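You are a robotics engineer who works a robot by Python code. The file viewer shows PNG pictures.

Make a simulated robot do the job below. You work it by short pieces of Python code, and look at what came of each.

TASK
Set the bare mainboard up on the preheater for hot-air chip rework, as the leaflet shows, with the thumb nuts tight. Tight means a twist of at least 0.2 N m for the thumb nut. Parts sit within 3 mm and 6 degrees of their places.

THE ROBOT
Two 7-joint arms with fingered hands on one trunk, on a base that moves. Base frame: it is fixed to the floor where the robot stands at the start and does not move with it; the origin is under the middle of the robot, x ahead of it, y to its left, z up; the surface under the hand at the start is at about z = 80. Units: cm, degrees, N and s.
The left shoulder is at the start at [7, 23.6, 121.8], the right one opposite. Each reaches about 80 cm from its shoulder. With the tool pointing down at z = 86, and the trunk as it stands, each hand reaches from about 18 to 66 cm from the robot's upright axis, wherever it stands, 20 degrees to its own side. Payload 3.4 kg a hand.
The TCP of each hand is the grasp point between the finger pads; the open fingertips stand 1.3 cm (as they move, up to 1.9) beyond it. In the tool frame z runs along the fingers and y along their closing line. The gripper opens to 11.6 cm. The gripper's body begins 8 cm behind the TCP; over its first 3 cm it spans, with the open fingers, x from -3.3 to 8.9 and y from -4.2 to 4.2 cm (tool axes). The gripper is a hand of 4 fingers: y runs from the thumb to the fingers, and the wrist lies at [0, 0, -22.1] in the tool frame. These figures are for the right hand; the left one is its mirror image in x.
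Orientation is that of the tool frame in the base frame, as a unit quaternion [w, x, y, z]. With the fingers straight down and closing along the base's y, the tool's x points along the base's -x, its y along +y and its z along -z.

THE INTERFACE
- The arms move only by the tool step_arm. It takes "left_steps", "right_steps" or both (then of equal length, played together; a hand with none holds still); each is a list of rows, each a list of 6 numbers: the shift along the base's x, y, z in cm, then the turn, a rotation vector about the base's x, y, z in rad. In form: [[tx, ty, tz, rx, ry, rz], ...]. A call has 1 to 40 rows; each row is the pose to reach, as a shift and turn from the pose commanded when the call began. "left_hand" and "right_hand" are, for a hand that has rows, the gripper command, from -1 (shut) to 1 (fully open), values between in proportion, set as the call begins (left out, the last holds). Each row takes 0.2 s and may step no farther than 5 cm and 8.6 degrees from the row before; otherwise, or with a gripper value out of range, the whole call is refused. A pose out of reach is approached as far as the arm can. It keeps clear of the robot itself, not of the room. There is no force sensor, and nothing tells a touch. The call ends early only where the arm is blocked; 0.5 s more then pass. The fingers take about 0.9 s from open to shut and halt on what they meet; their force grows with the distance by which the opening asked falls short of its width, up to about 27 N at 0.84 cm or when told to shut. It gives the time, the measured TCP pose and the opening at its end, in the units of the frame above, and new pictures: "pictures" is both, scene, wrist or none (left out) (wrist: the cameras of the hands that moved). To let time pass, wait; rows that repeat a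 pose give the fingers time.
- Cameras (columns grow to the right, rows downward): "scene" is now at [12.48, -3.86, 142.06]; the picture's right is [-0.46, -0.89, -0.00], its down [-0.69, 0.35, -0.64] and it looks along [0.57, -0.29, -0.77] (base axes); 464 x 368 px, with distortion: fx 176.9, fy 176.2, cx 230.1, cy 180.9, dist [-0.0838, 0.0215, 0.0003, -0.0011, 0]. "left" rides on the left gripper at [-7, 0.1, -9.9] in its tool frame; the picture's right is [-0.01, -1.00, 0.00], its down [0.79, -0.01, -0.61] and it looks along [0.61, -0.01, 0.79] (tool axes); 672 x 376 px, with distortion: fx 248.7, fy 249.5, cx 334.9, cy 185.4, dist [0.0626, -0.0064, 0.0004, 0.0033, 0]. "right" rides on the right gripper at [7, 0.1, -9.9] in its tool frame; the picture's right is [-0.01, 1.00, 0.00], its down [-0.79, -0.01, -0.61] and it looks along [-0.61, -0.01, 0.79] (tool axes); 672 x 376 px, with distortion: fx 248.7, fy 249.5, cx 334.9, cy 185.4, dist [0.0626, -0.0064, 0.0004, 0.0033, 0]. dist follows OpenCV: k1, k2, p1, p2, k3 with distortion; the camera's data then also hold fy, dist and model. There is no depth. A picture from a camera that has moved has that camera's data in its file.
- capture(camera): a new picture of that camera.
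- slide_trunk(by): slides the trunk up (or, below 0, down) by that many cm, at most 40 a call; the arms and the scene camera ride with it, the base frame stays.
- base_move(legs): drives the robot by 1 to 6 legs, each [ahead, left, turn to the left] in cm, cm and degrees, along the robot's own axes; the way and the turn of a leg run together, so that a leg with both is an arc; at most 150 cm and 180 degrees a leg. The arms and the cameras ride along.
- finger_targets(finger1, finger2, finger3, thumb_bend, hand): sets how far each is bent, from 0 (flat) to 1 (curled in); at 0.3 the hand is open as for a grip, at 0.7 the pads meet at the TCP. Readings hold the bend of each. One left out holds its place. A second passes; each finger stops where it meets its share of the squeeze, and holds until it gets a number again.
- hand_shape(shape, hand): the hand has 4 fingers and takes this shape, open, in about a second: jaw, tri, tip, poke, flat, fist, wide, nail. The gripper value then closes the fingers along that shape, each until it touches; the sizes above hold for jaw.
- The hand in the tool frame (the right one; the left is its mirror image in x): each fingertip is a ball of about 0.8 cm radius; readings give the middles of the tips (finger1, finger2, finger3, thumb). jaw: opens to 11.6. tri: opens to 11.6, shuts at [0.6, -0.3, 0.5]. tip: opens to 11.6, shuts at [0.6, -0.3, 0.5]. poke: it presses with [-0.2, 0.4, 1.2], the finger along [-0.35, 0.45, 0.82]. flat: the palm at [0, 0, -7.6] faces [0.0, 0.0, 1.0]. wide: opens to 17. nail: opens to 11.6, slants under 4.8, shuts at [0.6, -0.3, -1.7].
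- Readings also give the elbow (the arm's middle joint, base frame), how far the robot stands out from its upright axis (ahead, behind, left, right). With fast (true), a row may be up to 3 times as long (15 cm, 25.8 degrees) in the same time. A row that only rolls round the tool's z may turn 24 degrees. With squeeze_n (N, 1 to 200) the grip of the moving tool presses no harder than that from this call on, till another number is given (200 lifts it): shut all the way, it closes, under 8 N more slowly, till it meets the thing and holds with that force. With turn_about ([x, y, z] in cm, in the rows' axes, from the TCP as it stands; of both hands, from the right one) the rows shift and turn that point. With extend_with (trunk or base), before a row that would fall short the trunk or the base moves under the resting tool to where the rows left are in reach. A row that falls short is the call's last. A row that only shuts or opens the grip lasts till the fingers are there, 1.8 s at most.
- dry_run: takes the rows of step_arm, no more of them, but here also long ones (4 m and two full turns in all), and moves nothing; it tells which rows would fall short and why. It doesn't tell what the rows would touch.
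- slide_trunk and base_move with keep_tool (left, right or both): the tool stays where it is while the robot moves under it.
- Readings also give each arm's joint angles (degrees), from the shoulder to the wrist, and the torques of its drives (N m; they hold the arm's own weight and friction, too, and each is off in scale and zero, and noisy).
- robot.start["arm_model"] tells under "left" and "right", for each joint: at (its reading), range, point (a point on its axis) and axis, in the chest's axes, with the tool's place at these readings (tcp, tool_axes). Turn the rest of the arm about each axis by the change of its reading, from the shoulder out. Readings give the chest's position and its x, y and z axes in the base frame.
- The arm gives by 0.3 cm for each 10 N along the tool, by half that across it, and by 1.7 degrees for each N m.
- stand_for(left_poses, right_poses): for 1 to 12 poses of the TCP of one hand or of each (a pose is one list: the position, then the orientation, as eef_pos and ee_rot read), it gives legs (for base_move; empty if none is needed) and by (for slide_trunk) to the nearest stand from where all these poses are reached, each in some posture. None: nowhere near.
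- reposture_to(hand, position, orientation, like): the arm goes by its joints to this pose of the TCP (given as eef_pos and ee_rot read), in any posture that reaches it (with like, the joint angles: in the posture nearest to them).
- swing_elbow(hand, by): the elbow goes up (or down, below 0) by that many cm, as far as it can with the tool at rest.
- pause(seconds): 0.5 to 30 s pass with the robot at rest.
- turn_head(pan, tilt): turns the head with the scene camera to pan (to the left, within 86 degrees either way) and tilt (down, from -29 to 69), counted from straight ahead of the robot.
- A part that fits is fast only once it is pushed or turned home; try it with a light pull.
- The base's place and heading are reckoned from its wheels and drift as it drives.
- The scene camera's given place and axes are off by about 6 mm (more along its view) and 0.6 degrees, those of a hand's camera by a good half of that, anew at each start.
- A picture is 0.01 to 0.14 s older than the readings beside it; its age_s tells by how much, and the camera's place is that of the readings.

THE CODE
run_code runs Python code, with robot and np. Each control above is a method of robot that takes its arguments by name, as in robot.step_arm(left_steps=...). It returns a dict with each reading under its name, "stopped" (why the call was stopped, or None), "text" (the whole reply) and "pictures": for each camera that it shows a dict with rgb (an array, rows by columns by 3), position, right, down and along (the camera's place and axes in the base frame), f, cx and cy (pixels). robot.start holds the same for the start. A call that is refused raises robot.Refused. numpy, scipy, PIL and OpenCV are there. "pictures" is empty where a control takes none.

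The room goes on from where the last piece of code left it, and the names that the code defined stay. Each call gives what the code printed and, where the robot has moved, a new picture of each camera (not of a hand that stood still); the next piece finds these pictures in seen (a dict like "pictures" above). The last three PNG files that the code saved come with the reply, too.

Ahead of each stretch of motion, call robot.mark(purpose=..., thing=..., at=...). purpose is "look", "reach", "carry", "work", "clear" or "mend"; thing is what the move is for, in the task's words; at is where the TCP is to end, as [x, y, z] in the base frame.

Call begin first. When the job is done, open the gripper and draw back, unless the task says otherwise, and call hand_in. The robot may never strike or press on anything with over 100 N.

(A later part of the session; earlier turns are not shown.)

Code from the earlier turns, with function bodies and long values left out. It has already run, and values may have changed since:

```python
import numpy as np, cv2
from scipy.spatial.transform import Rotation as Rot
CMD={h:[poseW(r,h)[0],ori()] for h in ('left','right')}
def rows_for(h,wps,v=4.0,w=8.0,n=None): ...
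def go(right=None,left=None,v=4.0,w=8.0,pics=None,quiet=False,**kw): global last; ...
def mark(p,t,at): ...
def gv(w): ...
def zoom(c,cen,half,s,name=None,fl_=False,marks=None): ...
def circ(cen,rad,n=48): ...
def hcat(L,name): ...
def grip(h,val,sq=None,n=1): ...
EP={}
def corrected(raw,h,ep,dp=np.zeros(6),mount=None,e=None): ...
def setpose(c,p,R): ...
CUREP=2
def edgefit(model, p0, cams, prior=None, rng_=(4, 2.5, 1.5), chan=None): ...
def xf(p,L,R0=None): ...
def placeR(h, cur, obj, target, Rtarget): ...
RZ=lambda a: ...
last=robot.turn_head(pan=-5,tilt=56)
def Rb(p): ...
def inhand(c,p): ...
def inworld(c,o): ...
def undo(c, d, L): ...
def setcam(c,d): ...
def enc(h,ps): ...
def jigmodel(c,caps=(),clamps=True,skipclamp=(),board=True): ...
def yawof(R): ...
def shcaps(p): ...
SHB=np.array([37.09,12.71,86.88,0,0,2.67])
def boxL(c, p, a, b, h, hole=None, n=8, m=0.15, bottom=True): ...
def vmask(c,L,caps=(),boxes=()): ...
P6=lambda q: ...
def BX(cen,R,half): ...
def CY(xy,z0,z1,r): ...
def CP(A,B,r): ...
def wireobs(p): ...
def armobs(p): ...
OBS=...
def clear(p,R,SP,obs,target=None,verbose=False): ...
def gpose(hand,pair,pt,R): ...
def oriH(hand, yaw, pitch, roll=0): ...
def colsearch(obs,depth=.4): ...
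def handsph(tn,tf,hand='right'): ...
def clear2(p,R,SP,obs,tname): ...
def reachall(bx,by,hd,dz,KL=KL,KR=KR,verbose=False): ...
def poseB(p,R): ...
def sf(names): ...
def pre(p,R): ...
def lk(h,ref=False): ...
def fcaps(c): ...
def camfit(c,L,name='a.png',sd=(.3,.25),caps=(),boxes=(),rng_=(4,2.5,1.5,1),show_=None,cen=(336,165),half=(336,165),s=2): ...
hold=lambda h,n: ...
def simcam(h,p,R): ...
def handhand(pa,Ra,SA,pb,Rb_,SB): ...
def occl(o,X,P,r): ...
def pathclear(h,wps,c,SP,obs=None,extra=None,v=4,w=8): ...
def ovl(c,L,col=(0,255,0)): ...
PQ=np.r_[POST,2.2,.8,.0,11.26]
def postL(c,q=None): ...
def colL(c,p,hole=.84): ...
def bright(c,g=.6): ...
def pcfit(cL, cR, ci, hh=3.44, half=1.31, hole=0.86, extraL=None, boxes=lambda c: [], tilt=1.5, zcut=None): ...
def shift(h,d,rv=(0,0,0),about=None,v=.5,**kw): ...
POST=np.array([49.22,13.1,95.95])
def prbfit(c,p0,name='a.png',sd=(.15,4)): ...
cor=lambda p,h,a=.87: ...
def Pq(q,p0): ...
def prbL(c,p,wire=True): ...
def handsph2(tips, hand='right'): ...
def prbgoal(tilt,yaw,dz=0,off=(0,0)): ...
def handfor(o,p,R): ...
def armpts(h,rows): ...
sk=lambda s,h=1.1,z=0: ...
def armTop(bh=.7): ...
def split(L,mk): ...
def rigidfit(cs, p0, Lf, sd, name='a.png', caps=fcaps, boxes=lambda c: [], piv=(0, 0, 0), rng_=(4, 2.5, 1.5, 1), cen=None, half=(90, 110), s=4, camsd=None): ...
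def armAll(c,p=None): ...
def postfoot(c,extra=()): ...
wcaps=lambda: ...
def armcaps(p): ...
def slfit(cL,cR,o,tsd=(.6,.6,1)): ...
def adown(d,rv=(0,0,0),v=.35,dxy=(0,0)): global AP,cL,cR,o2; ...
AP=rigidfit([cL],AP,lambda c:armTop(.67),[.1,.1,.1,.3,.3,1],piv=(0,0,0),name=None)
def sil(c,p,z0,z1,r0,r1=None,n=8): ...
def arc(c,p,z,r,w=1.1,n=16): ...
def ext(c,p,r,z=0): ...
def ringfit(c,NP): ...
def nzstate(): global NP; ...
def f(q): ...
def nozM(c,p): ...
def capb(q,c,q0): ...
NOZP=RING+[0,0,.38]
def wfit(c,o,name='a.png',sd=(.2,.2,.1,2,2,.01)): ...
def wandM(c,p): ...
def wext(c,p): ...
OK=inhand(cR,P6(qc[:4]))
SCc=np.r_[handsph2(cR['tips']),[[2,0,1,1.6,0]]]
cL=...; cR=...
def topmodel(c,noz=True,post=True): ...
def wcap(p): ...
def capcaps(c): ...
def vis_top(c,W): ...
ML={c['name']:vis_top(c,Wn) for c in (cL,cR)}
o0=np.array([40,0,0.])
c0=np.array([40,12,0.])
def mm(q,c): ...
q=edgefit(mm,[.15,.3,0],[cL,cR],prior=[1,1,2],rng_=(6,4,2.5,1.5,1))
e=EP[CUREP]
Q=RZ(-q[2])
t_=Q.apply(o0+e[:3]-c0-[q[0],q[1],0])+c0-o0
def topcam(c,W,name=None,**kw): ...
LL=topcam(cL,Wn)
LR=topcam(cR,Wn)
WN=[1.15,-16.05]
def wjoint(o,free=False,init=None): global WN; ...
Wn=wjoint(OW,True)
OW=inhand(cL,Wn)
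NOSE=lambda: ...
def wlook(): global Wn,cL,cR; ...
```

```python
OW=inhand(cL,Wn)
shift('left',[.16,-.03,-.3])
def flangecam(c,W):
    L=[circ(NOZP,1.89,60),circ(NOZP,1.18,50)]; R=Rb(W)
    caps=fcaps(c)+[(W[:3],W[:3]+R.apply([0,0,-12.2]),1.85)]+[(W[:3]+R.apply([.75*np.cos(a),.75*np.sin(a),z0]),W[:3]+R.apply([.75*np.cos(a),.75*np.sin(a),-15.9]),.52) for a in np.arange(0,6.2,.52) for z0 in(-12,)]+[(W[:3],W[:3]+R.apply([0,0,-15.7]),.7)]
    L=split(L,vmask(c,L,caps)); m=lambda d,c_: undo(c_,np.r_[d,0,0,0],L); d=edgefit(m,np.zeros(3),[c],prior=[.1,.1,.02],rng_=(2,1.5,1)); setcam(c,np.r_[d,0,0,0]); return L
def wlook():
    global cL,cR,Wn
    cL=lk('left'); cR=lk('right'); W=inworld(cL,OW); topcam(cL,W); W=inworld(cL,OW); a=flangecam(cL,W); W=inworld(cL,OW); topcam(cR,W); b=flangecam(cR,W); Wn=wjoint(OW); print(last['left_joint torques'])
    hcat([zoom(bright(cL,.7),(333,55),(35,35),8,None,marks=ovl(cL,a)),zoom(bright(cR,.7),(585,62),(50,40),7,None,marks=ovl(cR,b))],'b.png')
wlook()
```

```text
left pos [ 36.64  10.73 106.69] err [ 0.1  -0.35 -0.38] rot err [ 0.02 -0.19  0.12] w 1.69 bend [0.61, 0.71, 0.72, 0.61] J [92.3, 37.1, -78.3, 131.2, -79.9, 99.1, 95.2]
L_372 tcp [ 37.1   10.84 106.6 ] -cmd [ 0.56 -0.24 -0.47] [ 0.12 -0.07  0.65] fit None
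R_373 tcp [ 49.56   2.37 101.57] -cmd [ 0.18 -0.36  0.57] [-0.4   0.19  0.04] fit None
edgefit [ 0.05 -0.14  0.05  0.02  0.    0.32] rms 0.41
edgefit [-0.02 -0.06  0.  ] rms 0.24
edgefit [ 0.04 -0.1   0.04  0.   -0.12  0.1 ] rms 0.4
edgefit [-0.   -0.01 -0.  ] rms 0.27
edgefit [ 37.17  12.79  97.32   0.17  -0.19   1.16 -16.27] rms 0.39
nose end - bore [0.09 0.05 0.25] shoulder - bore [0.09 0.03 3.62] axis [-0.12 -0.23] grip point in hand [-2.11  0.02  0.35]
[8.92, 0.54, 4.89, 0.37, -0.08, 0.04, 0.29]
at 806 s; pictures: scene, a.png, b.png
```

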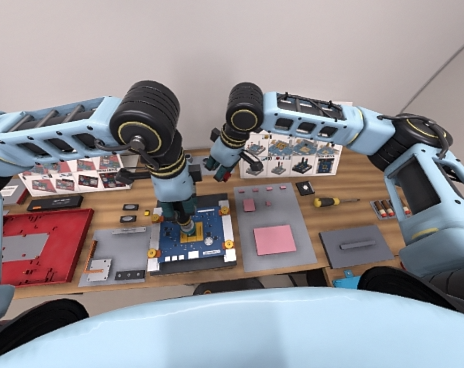

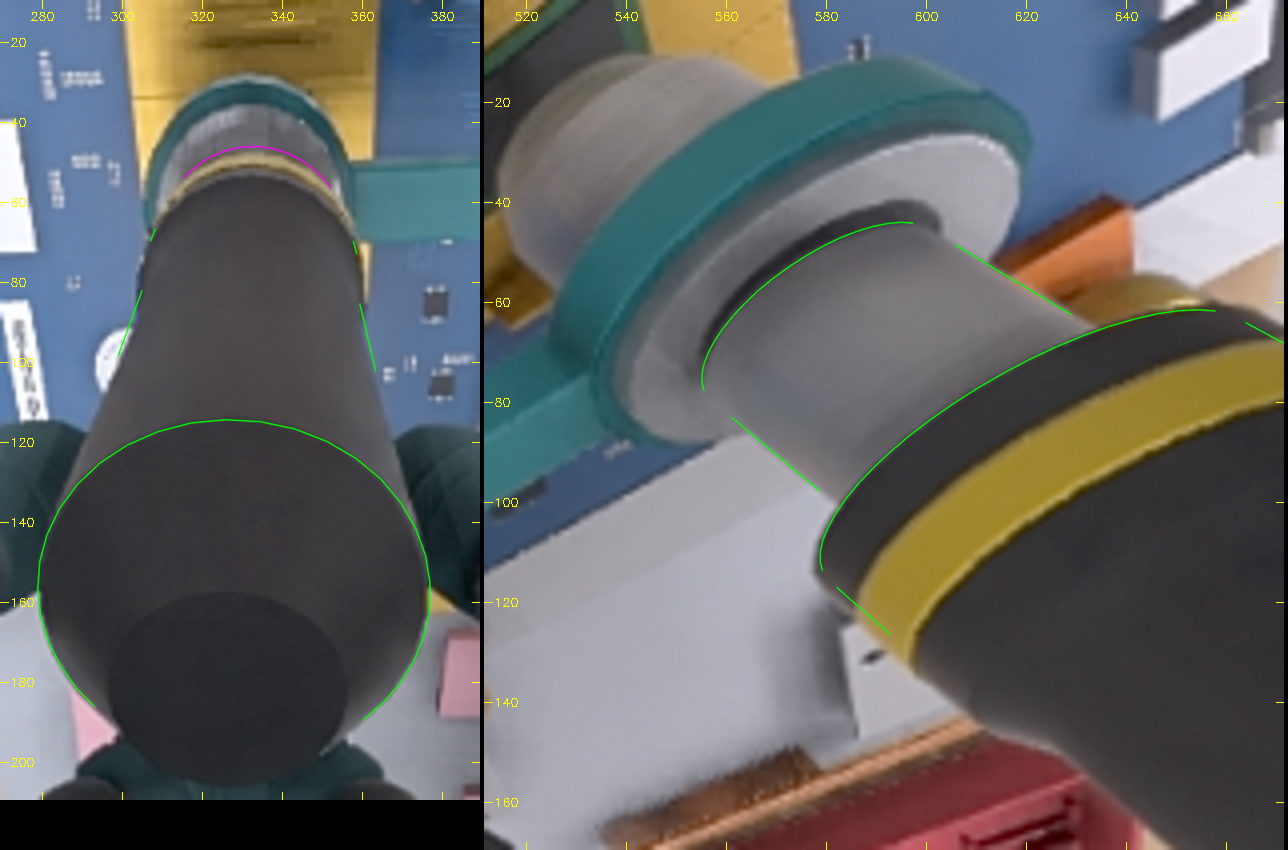

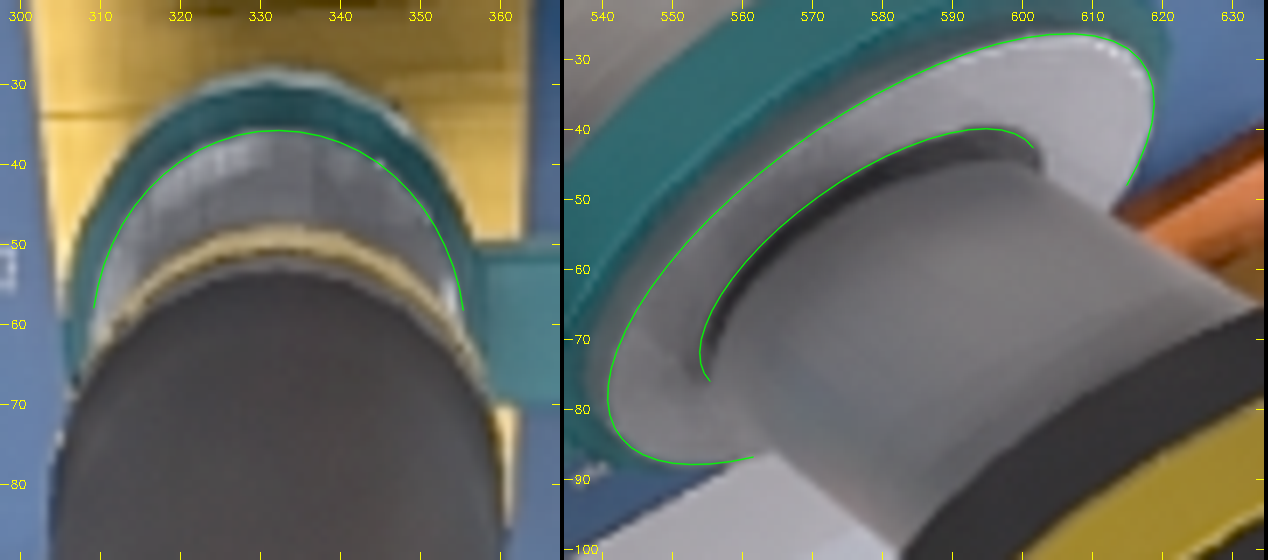

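```python
OW=inhand(cL,Wn); p,R=CMD['left']
go(left=[(p+[-.08,-.04,-.08],R),(p+[-.08,-.04,-.6],R,.18)])
wlook()
```

```text
left pos [ 36.7   10.73 106.13] err [ 0.23 -0.31 -0.34] rot err [ 0.02 -0.19  0.12] w 1.69 bend [0.61, 0.71, 0.72, 0.61] J [91.7, 37.0, -78.9, 131.5, -80.8, 98.7, 95.5]
L_374 tcp [ 37.02  10.64 106.07] -cmd [ 0.55 -0.4  -0.4 ] [ 0.16 -0.04  0.72] fit None
R_375 tcp [ 49.56   2.36 101.57] -cmd [ 0.18 -0.37  0.57] [-0.39  0.2   0.04] fit None
edgefit [ 0.04 -0.07  0.05  0.04 -0.01  0.3 ] rms 0.41
edgefit [-0.01 -0.05  0.  ] rms 0.25
edgefit [ 0.03 -0.09  0.05 -0.   -0.11  0.09] rms 0.41
edgefit [-0.01 -0.01 -0.  ] rms 0.24
edgefit [ 37.08  12.74  96.81   0.4    0.05   1.16 -16.27] rms 0.4
nose end - bore [-0.    0.03 -0.27] shoulder - bore [-0.01 -0.02  3.11] axis [-0.04 -0.69] grip point in hand [-2.1   0.01  0.33]
[8.93, 0.31, 5.29, 0.48, -0.07, 0.05, 0.24]
at 808 s; pictures: scene, left, a.png, b.png
```

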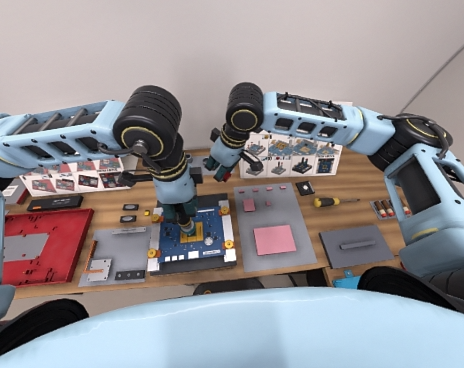

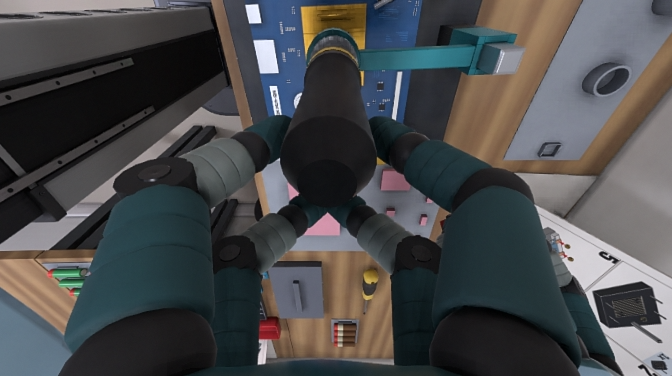

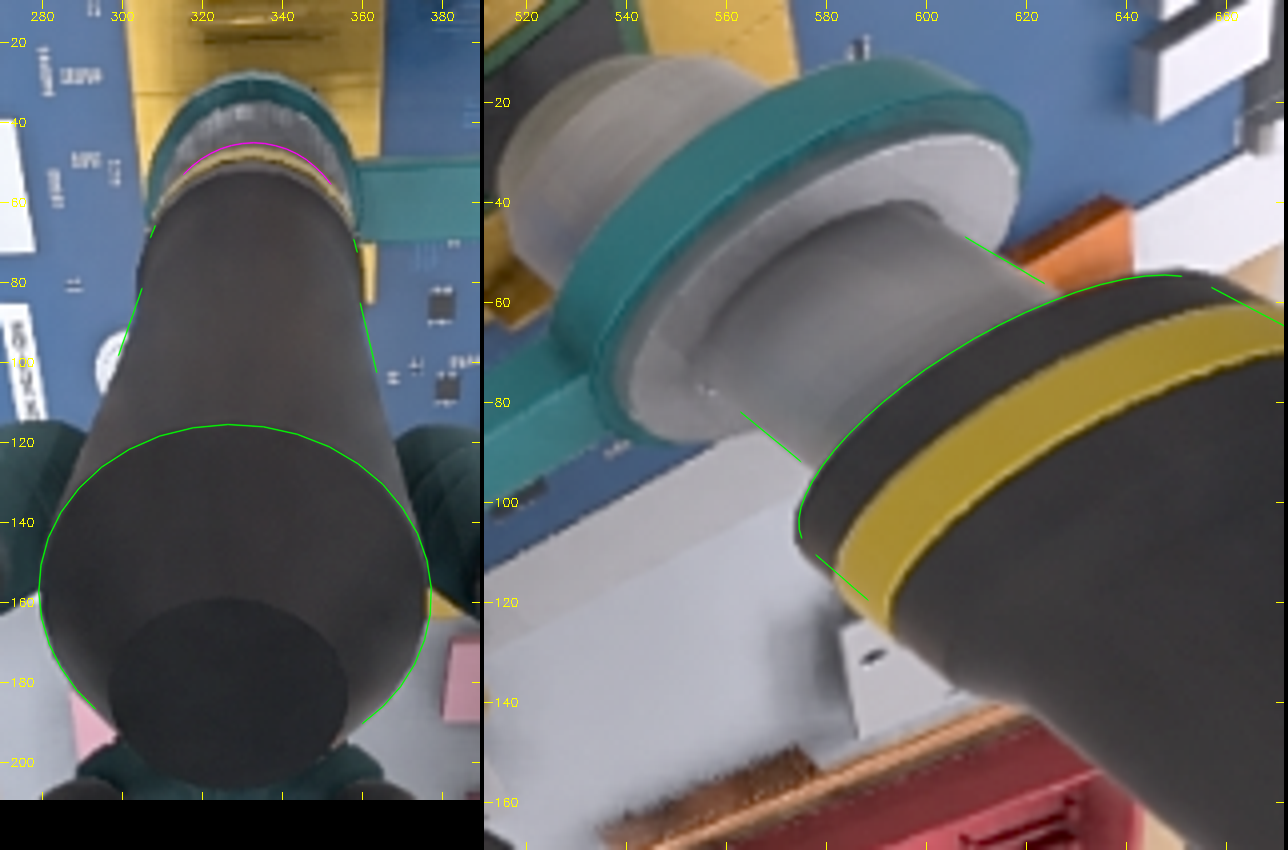

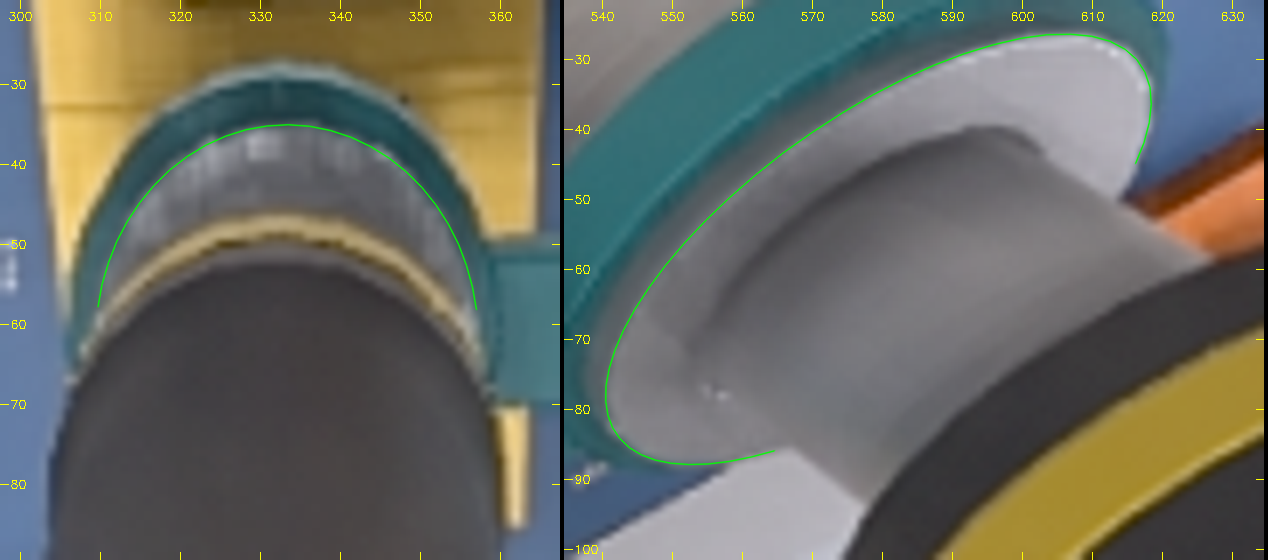

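```python
OW=inhand(cL,Wn)
shift('left',[0,.09,-1.5],v=.35); wlook(); print(cL['tips'],cR['tips'])
```

```text
left pos [ 36.53  10.95 104.48] err [ 0.07 -0.19 -0.49] rot err [-0.07 -0.11  0.12] w 1.69 bend [0.61, 0.71, 0.72, 0.61] J [90.0, 37.6, -80.8, 132.5, -83.6, 97.3, 95.4]
L_376 tcp [ 36.91  10.88 104.51] -cmd [ 0.45 -0.25 -0.45] [ 0.18 -0.1   0.6 ] fit None
R_377 tcp [ 49.56   2.37 101.57] -cmd [ 0.18 -0.36  0.57] [-0.4   0.19  0.04] fit None
edgefit [ 0.05 -0.14 -0.03  0.    0.02  0.29] rms 0.4
edgefit [ 0.01 -0.08  0.  ] rms 0.36
edgefit [ 0.05 -0.11  0.06  0.   -0.09  0.08] rms 0.41
edgefit [ 0.01 -0.   -0.  ] rms 0.24
edgefit [ 37.05  12.83  95.18  -0.4   -0.25   1.16 -16.27] rms 0.4
nose end - bore [-0.01  0.09 -1.9 ] shoulder - bore [-0.03  0.08  1.48] axis [-0.33 -0.28] grip point in hand [-2.12  0.01  0.34]
[8.85, 0.45, 5.0, 0.72, -0.04, 0.09, 0.27]
[[-1.87, 2.07, 0.46], [1.91, 0.7, 0.42], [1.84, -0.44, 0.4], [-1.88, -2.1, 0.45]] [[1.97, 1.79, 0.39], [-1.93, 0.51, 0.4], [-1.95, -0.54, 0.43], [1.85, -1.78, 0.43]]
at 809 s; pictures: scene, left, a.png, b.png
```

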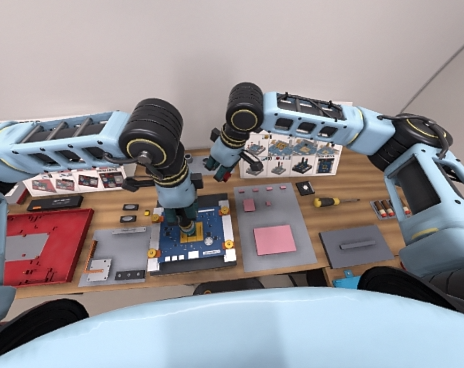

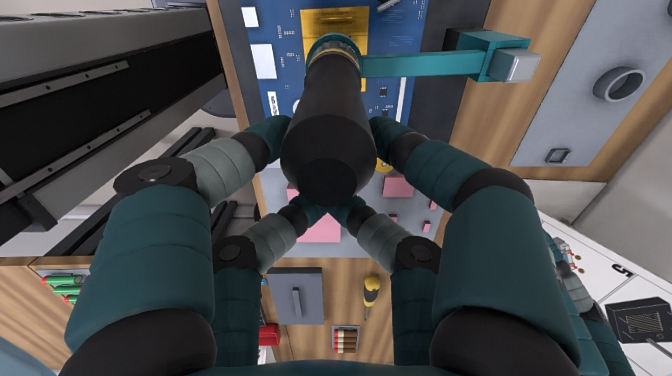

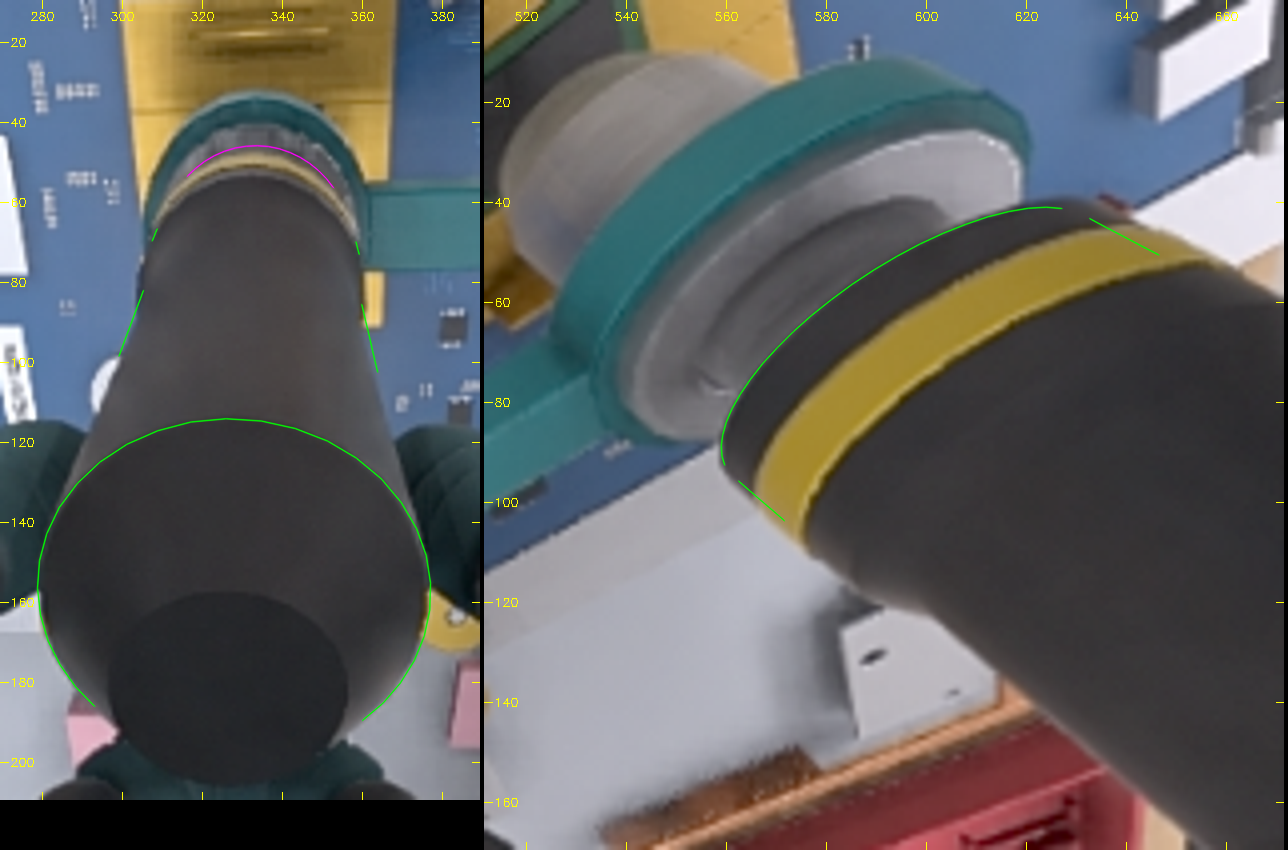

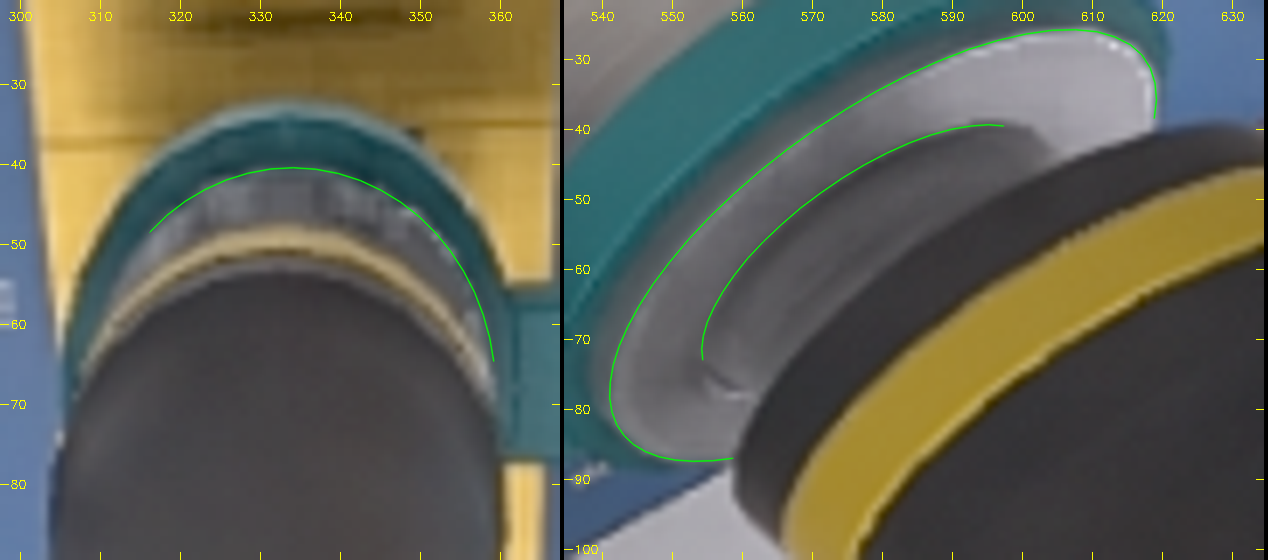

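```python
OW=inhand(cL,Wn); J0=last['left_joint torques'][0]
for d in (1.05,.5):
    shift('left',[.03 if d>1 else 0,0,-d],v=.27); t=last['left_joint torques']; print(t)
    if t[0]<J0-1.5: print('contact'); break
cL=lk('left'); cR=lk('right'); W=inworld(cL,OW); topcam(cL,W); W=inworld(cL,OW); topcam(cR,W); Wn=wjoint(OW)
zoom(bright(cR,.7),(585,62),(70,60),8,'b.png')
```

```text
left pos [ 36.44  10.69 103.54] err [-0.05 -0.44 -0.38] rot err [ 0.02 -0.19  0.12] w 1.69 bend [0.61, 0.71, 0.72, 0.61] J [89.0, 37.5, -82.1, 132.6, -85.5, 96.5, 95.4]
[8.76, 0.3, 5.1, 0.99, -0.05, 0.01, 0.31]
left pos [ 36.51  10.67 102.92] err [ 0.02 -0.46 -0.5 ] rot err [ 0.02 -0.19  0.12] w 1.69 bend [0.61, 0.71, 0.72, 0.61] J [88.4, 37.8, -82.6, 132.9, -86.4, 96.1, 95.3]
[8.93, -0.62, 5.07, 0.9, -0.06, 0.03, 0.29]
L_378 tcp [ 36.84  10.72 103.01] -cmd [ 0.34 -0.41 -0.41] [ 0.12 -0.11  0.59] fit None
R_379 tcp [ 49.56   2.37 101.57] -cmd [ 0.18 -0.36  0.57] [-0.4   0.19  0.03] fit None
edgefit [ 0.15 -0.02 -0.07  0.04 -0.    0.33] rms 0.45
edgefit [ 0.06 -0.13  0.04  0.03 -0.13  0.13] rms 0.48
edgefit [ 37.03  12.75  93.59  -0.54   0.19   1.16 -16.27] rms 0.41
nose end - bore [-0.04 -0.02 -3.48] shoulder - bore [-0.05 -0.01 -0.11] axis [-0.16  0.28] grip point in hand [-2.07  0.02  0.37]
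b.png origin 515 2 scale 8
at 811 s; pictures: scene, left, a.png, b.png
```

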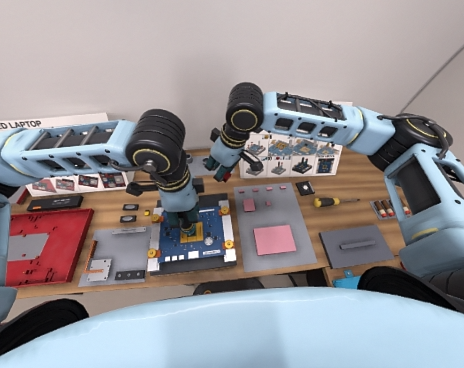

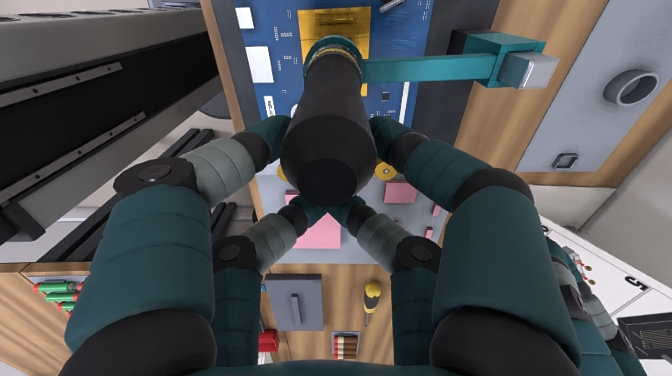

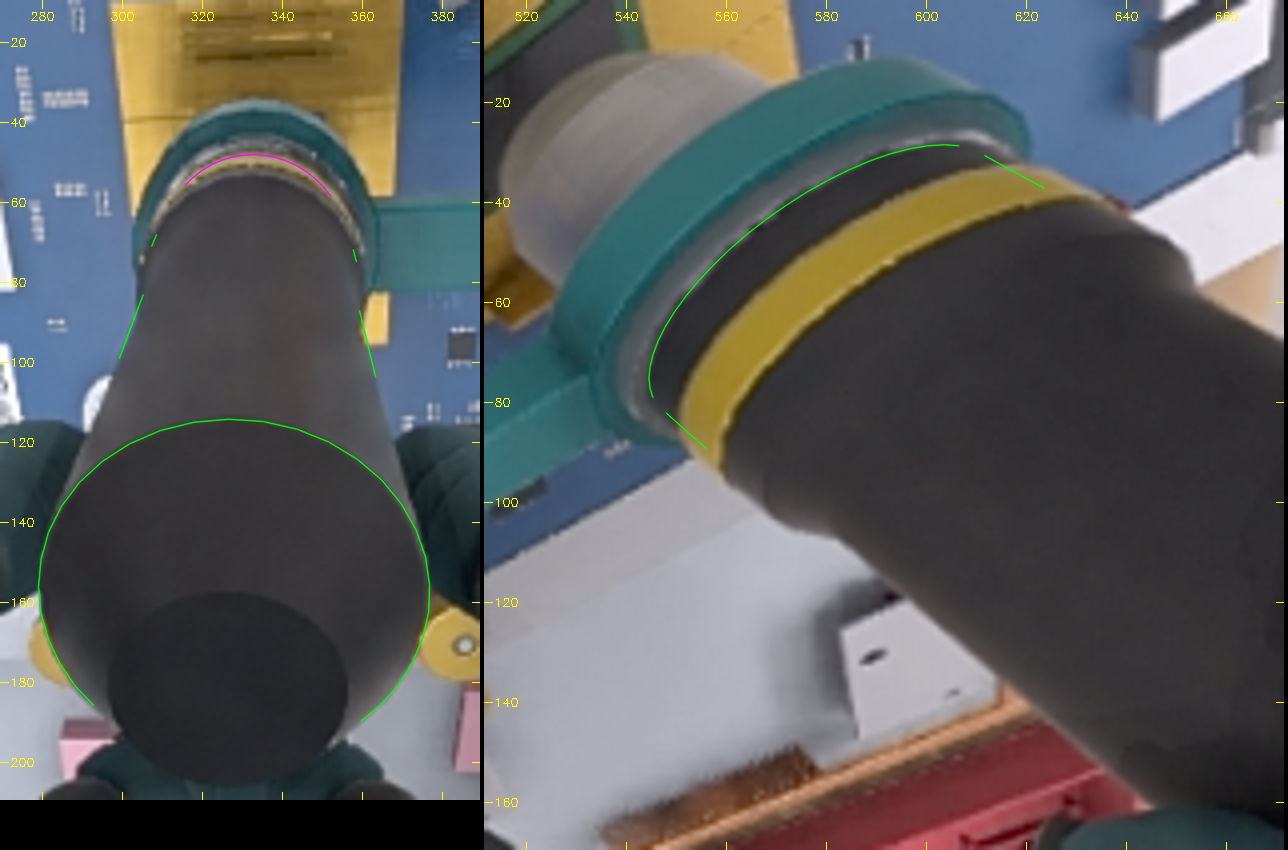

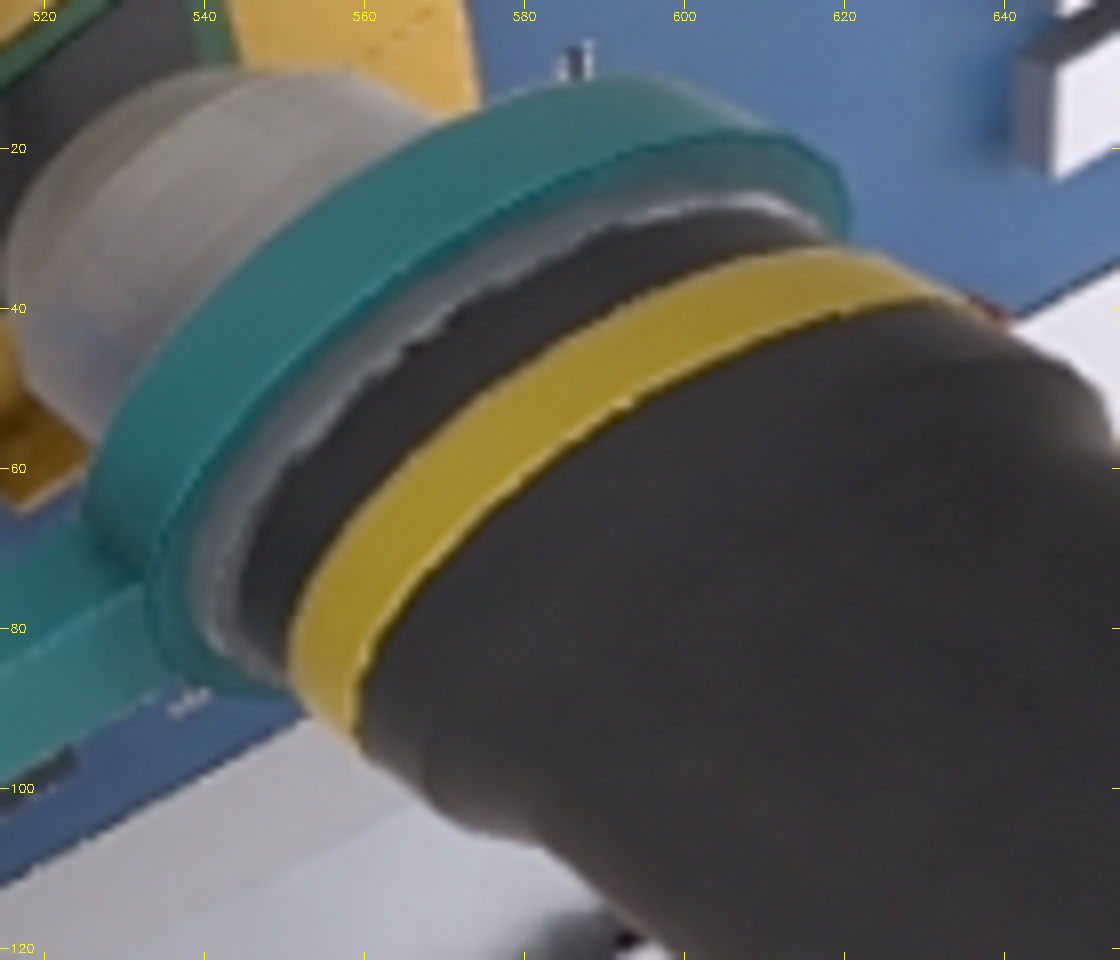

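```python
mark('clear','wand',[37,11,110]); cprev=cR
grip('left',gv(5.0),200,n=1)
cL=lk('left'); cR=lk('right'); W=Wn; topcam(cL,W); topcam(cR,W); Wn=wjoint(None,init=Wn); print(Wn,last['left_fingertips'])
hcat([zoom(bright(c,.7),(585,62),(70,60),4) for c in(cprev,cR)],'b.png')
```

```text
left pos [ 36.5   10.65 102.96] err [ 0.   -0.49 -0.46] rot err [ 0.02 -0.19  0.12] w 5.0 bend [0.52, 0.53, 0.53, 0.53] J [88.5, 37.7, -82.6, 132.9, -86.3, 96.2, 95.4]
[[-1.87, 3.41, 0.52], [1.83, 3.28, 0.47], [1.91, -3.28, 0.5], [-1.84, -3.36, 0.49]]
L_380 tcp [ 37.1   10.87 103.1 ] -cmd [ 0.61 -0.26 -0.31] [ 0.17 -0.08  0.58] fit None
R_381 tcp [ 49.55   2.36 101.57] -cmd [ 0.17 -0.37  0.57] [-0.39  0.19  0.04] fit None
edgefit [-0.09 -0.18 -0.12  0.03  0.06  0.38] rms 0.47
edgefit [ 0.05 -0.12  0.05  0.03 -0.13  0.12] rms 0.46
edgefit [ 37.06  12.79  93.56   0.44  -0.11   1.16 -16.27] rms 0.41
nose end - bore [-0.01  0.05 -3.51] shoulder - bore [-0.02  0.04 -0.14] axis [-0.28 -0.16] grip point in hand [-2.07  0.03  0.45]
[ 36.99  12.76 106.46   0.16  -0.28  -0.09] [[-1.87, 3.41, 0.52], [1.83, 3.28, 0.47], [1.91, -3.28, 0.5], [-1.84, -3.36, 0.49]]
at 812 s; pictures: scene, left, a.png, b.png
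```

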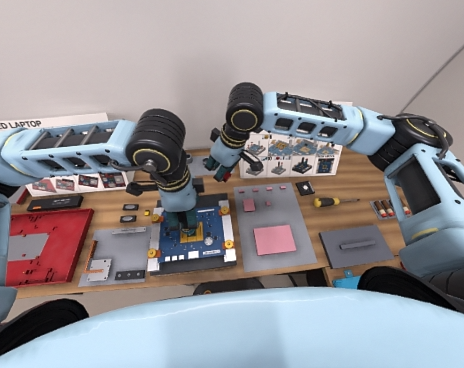

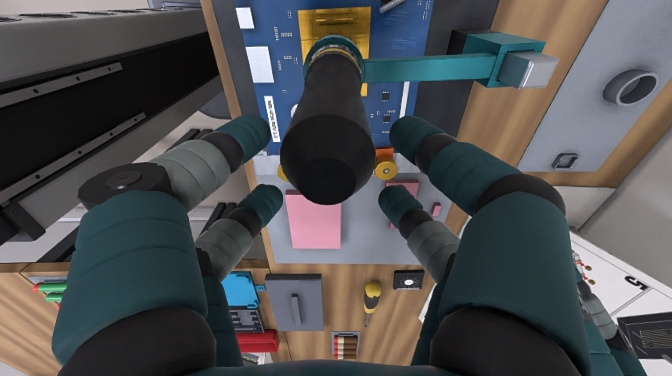

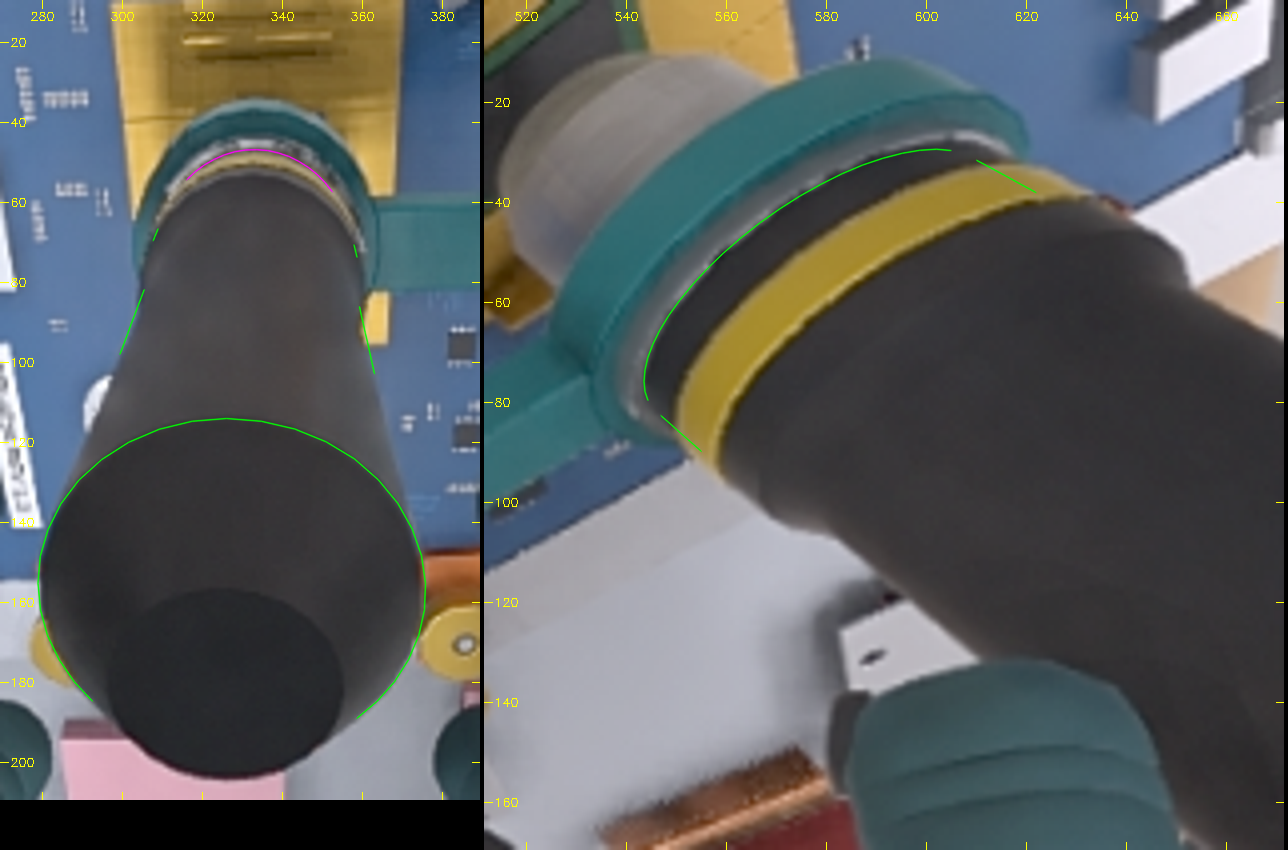

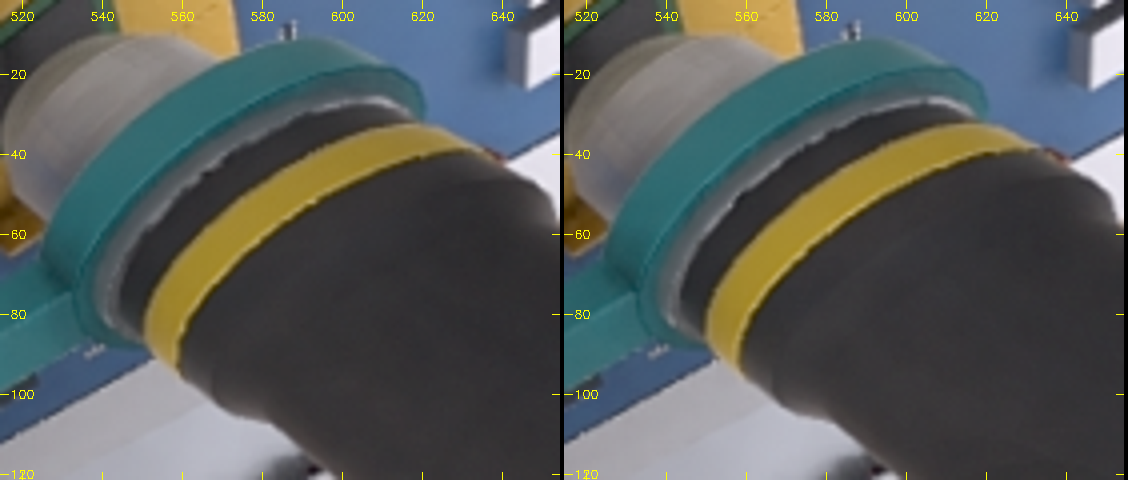

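```python
OBS['wand']=CY(Wn,93.7,106.6,1.75); OBS.pop('wandb',None)
p0=inworld(cR,OK); capM=lambda c,p: boxL(c,p,1.31,1.31,1.54,None,n=10)
KP=rigidfit([cR],p0,lambda c:capM(c,p0),[.15,.15,.05,1.5,1.5,2],name='b.png',caps=lambda c:[],rng_=(2,1.5,1),half=(60,50),s=6); o=inhand(cR,KP); print(o[0]-OK[0],np.degrees((o[1]*OK[1].inv()).as_rotvec())); OK=o
pl_,Rl=CMD['left']; pr0,Rr0=CMD['right']; SLo=handsph2(cL['tips'],'left')
WL=[(pl_+[0,0,3],Rl,1.5),(pl_+[0,.3,6.8],Rl,2),(np.array([40,21,110]),Rl,3.5),(np.array([44,30,104]),Rl,3.5)]
g=placeR('right',cR,OK,POST+[0,0,1.54+.8],RZ(2.2)); print(g[0],yawof(g[1]))
WRr=[(pr0,Rr0)]*5+[(g[0]+[1.2,-3,1.8],Rot.from_rotvec((g[1]*Rr0.inv()).as_rotvec()*.8)*Rr0,2.2),(*g,1.3)]
pathclear('left',WL,cL,SLo); pathclear('right',WRr,cR,SCc); print([clear(p,R,SCc,{'wand':OBS['wand']})[0] for p,R in rows_for('right',WRr)])
a=rows_for('left',WL); b=rows_for('right',WRr); n=max(len(a),len(b)); a+=[a[-1]]*(n-len(a)); b+=[b[-1]]*(n-len(b))
print([float(handhand(*x,SLo,*y,SCc)) for x,y in zip(a,b)]); t=robot.dry_run(left_steps=enc('left',a),right_steps=enc('right',b)); print(t['text'][:300])
```

```text
edgefit [ 48.37   0.88 100.96   0.04   0.85  -0.11] rms 0.26
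[-0.03 -0.09 -0.03] [-0.6   0.53  0.31]
[51.01 13.8  98.02] 2.0515290731091707
left 11 [(0.78, 'wand', 11), (0.78, 'wand', 11), (0.99, 'wand', 11), (2.26, 'wand', 11), (1.59, 'wand', 12), (1.87, 'wand', 12), (4.16, 'wand', 12), (5.9, 'wand', 12), (8.11, 'wand', 2), (9, None), (9, None)]
right 13 [(9, None), (9, None), (9, None), (9, None), (9, None), (7.88, 'post', 12), (6.67, 'post', 11), (5.02, 'post', 11), (3.62, 'post', 11), (2.51, 'post', 0), (1.4, 'post', 0), (0.51, 'post', 0), (-0.09, 'post', 0)]
[8.83, 8.83, 8.83, 8.83, 8.83, 7.65, 6.78, 6.75, 5.1, 3.91, 3.03, 2.58, 2.36]
[4.69, 4.95, 5.17, 5.47, 7.46, 8.31, 9.25, 9.32, 9.52, 9.21, 9.4, 8.24, 7.13]
every row is in reach
left fingertips at the last pose, as now bent (base frame): [[65.5, 13.7, 103.1], [65.0, 9.9, 103.0], [71.5, 8.8, 103.0], [72.1, 12.5, 103.1]]
right fingertips at the last pose, as now bent (base frame): [[70.9, -3.8, 98.0], [74.5, -5.7, 98.4], [74.4, -6.7, 98.4], [70.4, -7.5,
at 812 s; pictures: scene, b.png
```

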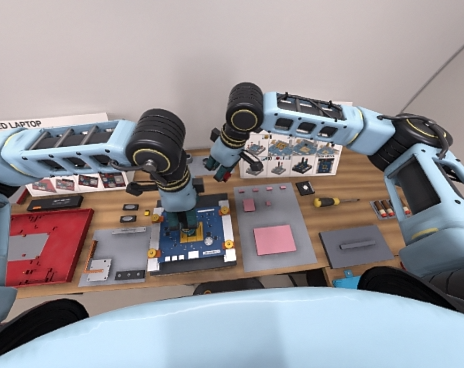

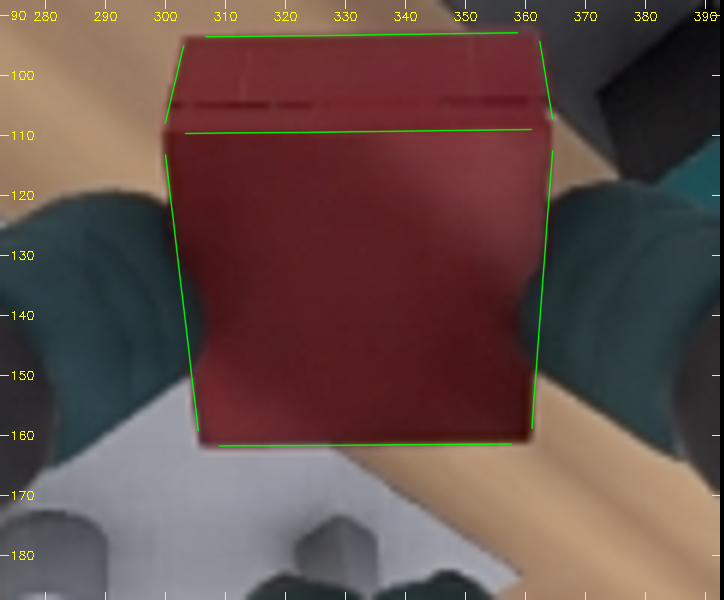

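```python
mark('carry','red cap',g[0])
go(left=WL,right=WRr)
cL=lk('left'); cR=lk('right')
def kstate(name='a.png'):
    global KP
    p0=inworld(cR,OK); KP=rigidfit([cR],p0,lambda c:capM(c,p0),[.1,.1,.04,1,1,1.5],name=None,caps=lambda c:[],rng_=(2,1.5,1)); o=inhand(cR,KP)
    cb=[(KP[:3]+Rb(KP).apply([0,0,-.77]),Rb(KP),[1.4,1.4,.85])]; pb=[(PQ[:3]-[0,0,1.1],RZ(2.2),[.7,.7,1.2])]
    L=xf(AP,armTop(.67)[2:]+boxL(cR,AP,1.31,1.31,5.42,None,n=10,bottom=False)[:4]); L=split(L,vmask(cR,L,fcaps(cR),cb+pb))
    LP=xf(P6(PQ),boxL(cR,P6(PQ),.8,.8,2.3,None,n=10,m=.15,bottom=False)); L+=split(LP,vmask(cR,LP,fcaps(cR),cb))
    J=jigmodel(cR,shcaps(SHB)+wcaps()+armcaps(AP)+[(KP[:3],KP[:3]-[0,0,1.2],2.0)])
    m=lambda d,c_: undo(c_,d,L+J); d=edgefit(m,np.zeros(6),[cR],prior=[.25]*3+[.15]*3,rng_=(5,3,2,1.5,1)); setcam(cR,d)
    m=lambda d,c_: undo(c_,np.r_[d,0,0,0],L); d=edgefit(m,np.zeros(3),[cR],prior=[.15,.15,.02],rng_=(2,1.5,1)); setcam(cR,np.r_[d,0,0,0])
    KP=inworld(cR,o); ax=Rb(KP).apply([0,0,1]); print('mouth - post top',KP[:3]-1.54*ax-POST,'axis',np.degrees(ax[:2]),'yaw',np.degrees(np.arctan2(*Rb(KP).apply([1,0,0])[[1,0]])),'in hand',o[0]-OK[0],np.degrees((o[1]*OK[1].inv()).as_rotvec()))
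    zoom(bright(cR,.7),(333,95),(70,75),7,name,marks=ovl(cR,L)+ovl(cR,xf(KP,capM(cR,KP)),(0,255,255))); return o
o=kstate(); print(last['right_joint torques'])
```

```text
right pos [50.67 13.3  98.6 ] err [-0.34 -0.5   0.58] rot err [-0.54  0.32 -0.29] w 1.44 bend [0.63, 0.71, 0.71, 0.62] J [84.4, -5.2, -86.6, 74.5, 77.6, -92.1, -13.6]
left pos [ 44.01  29.85 103.51] err [ 0.01 -0.15 -0.49] rot err [ 0.02 -0.19  0.12] w 4.99 bend [0.53, 0.53, 0.53, 0.53] J [81.9, 73.6, -74.4, 126.6, -87.5, 98.2, 53.0]
L_382 tcp [ 44.36  29.97 103.58] -cmd [ 0.36 -0.03 -0.42] [ 0.18 -0.11  0.65] fit None
R_383 tcp [50.98 13.59 98.62] -cmd [-0.03 -0.21  0.6 ] [-0.59  0.22  0.09] fit None
edgefit [49.05 13.47 98.25  0.04 -0.17  0.21] rms 0.2
edgefit [ 0.06 -0.14  0.05 -0.09 -0.    0.45] rms 0.52
edgefit [ 0.01 -0.   -0.  ] rms 0.39
mouth - post top [-0.18  0.14  0.81] axis [-0.27  0.45] yaw 2.786287769640992 in hand [ 0.   -0.01 -0.  ] [-0.05 -0.17 -0.2 ]
a.png origin 263 20 scale 7
[13.41, -0.79, 6.03, 0.64, -0.02, -0.05, 0.07]
at 816 s; pictures: scene, right, left, a.png
```

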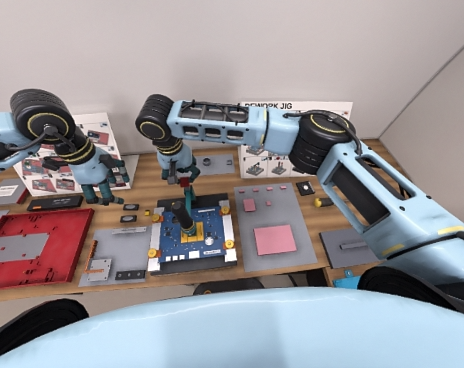

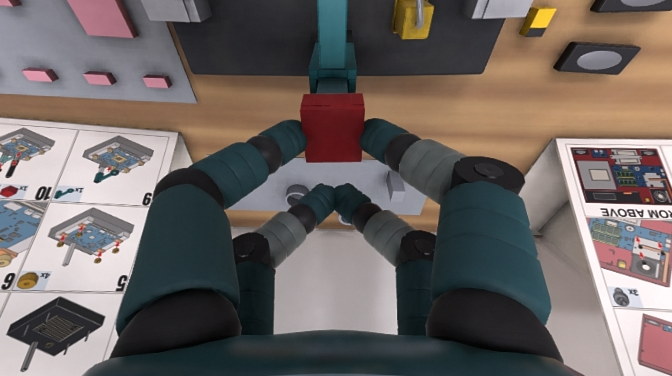

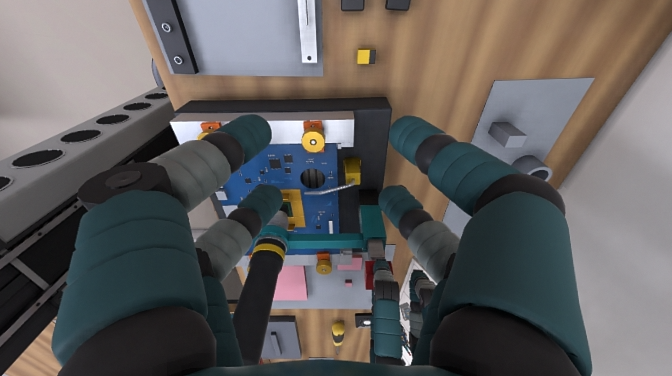

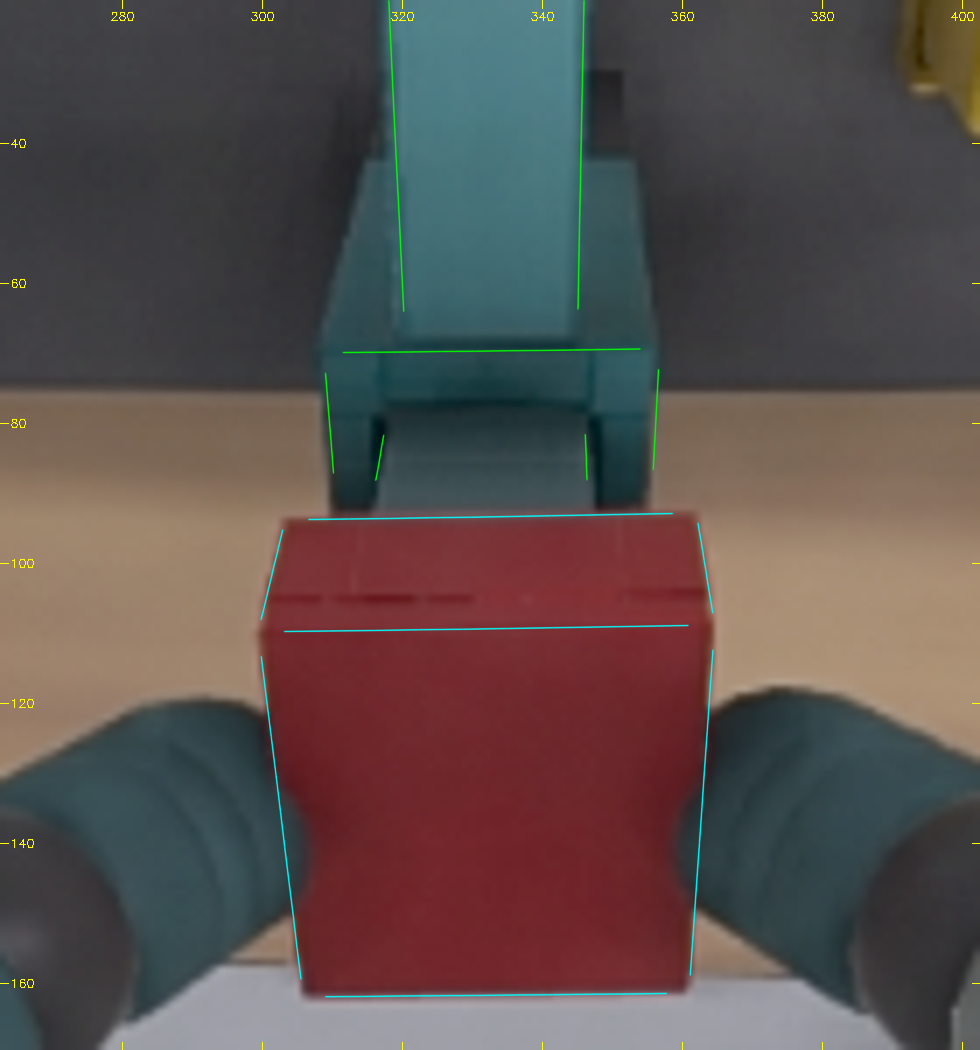

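```python
L=topmodel(cL); L=split(L,vmask(cL,L,fcaps(cL)+fcaps(cR)+wcap(Wn)))+jigmodel(cL,shcaps(SHB)+wcaps()+armcaps(AP)+wcap(Wn)); d=edgefit(lambda d,c_:undo(c_,d,L),np.zeros(6),[cL],prior=[.25]*3+[.15]*3,rng_=(4,3,2,1.5,1)); setcam(cL,d)
zoom(bright(cL,.6),(372,250),(35,50),10,'b.png',marks=ovl(cL,L)+ovl(cL,xf(KP,capM(cL,KP)),(0,255,255)))
```

```text
edgefit [ 0.02 -0.05 -0.02 -0.09  0.12  0.34] rms 0.34
b.png origin 337 200 scale 10
at 816 s; pictures: b.png
```

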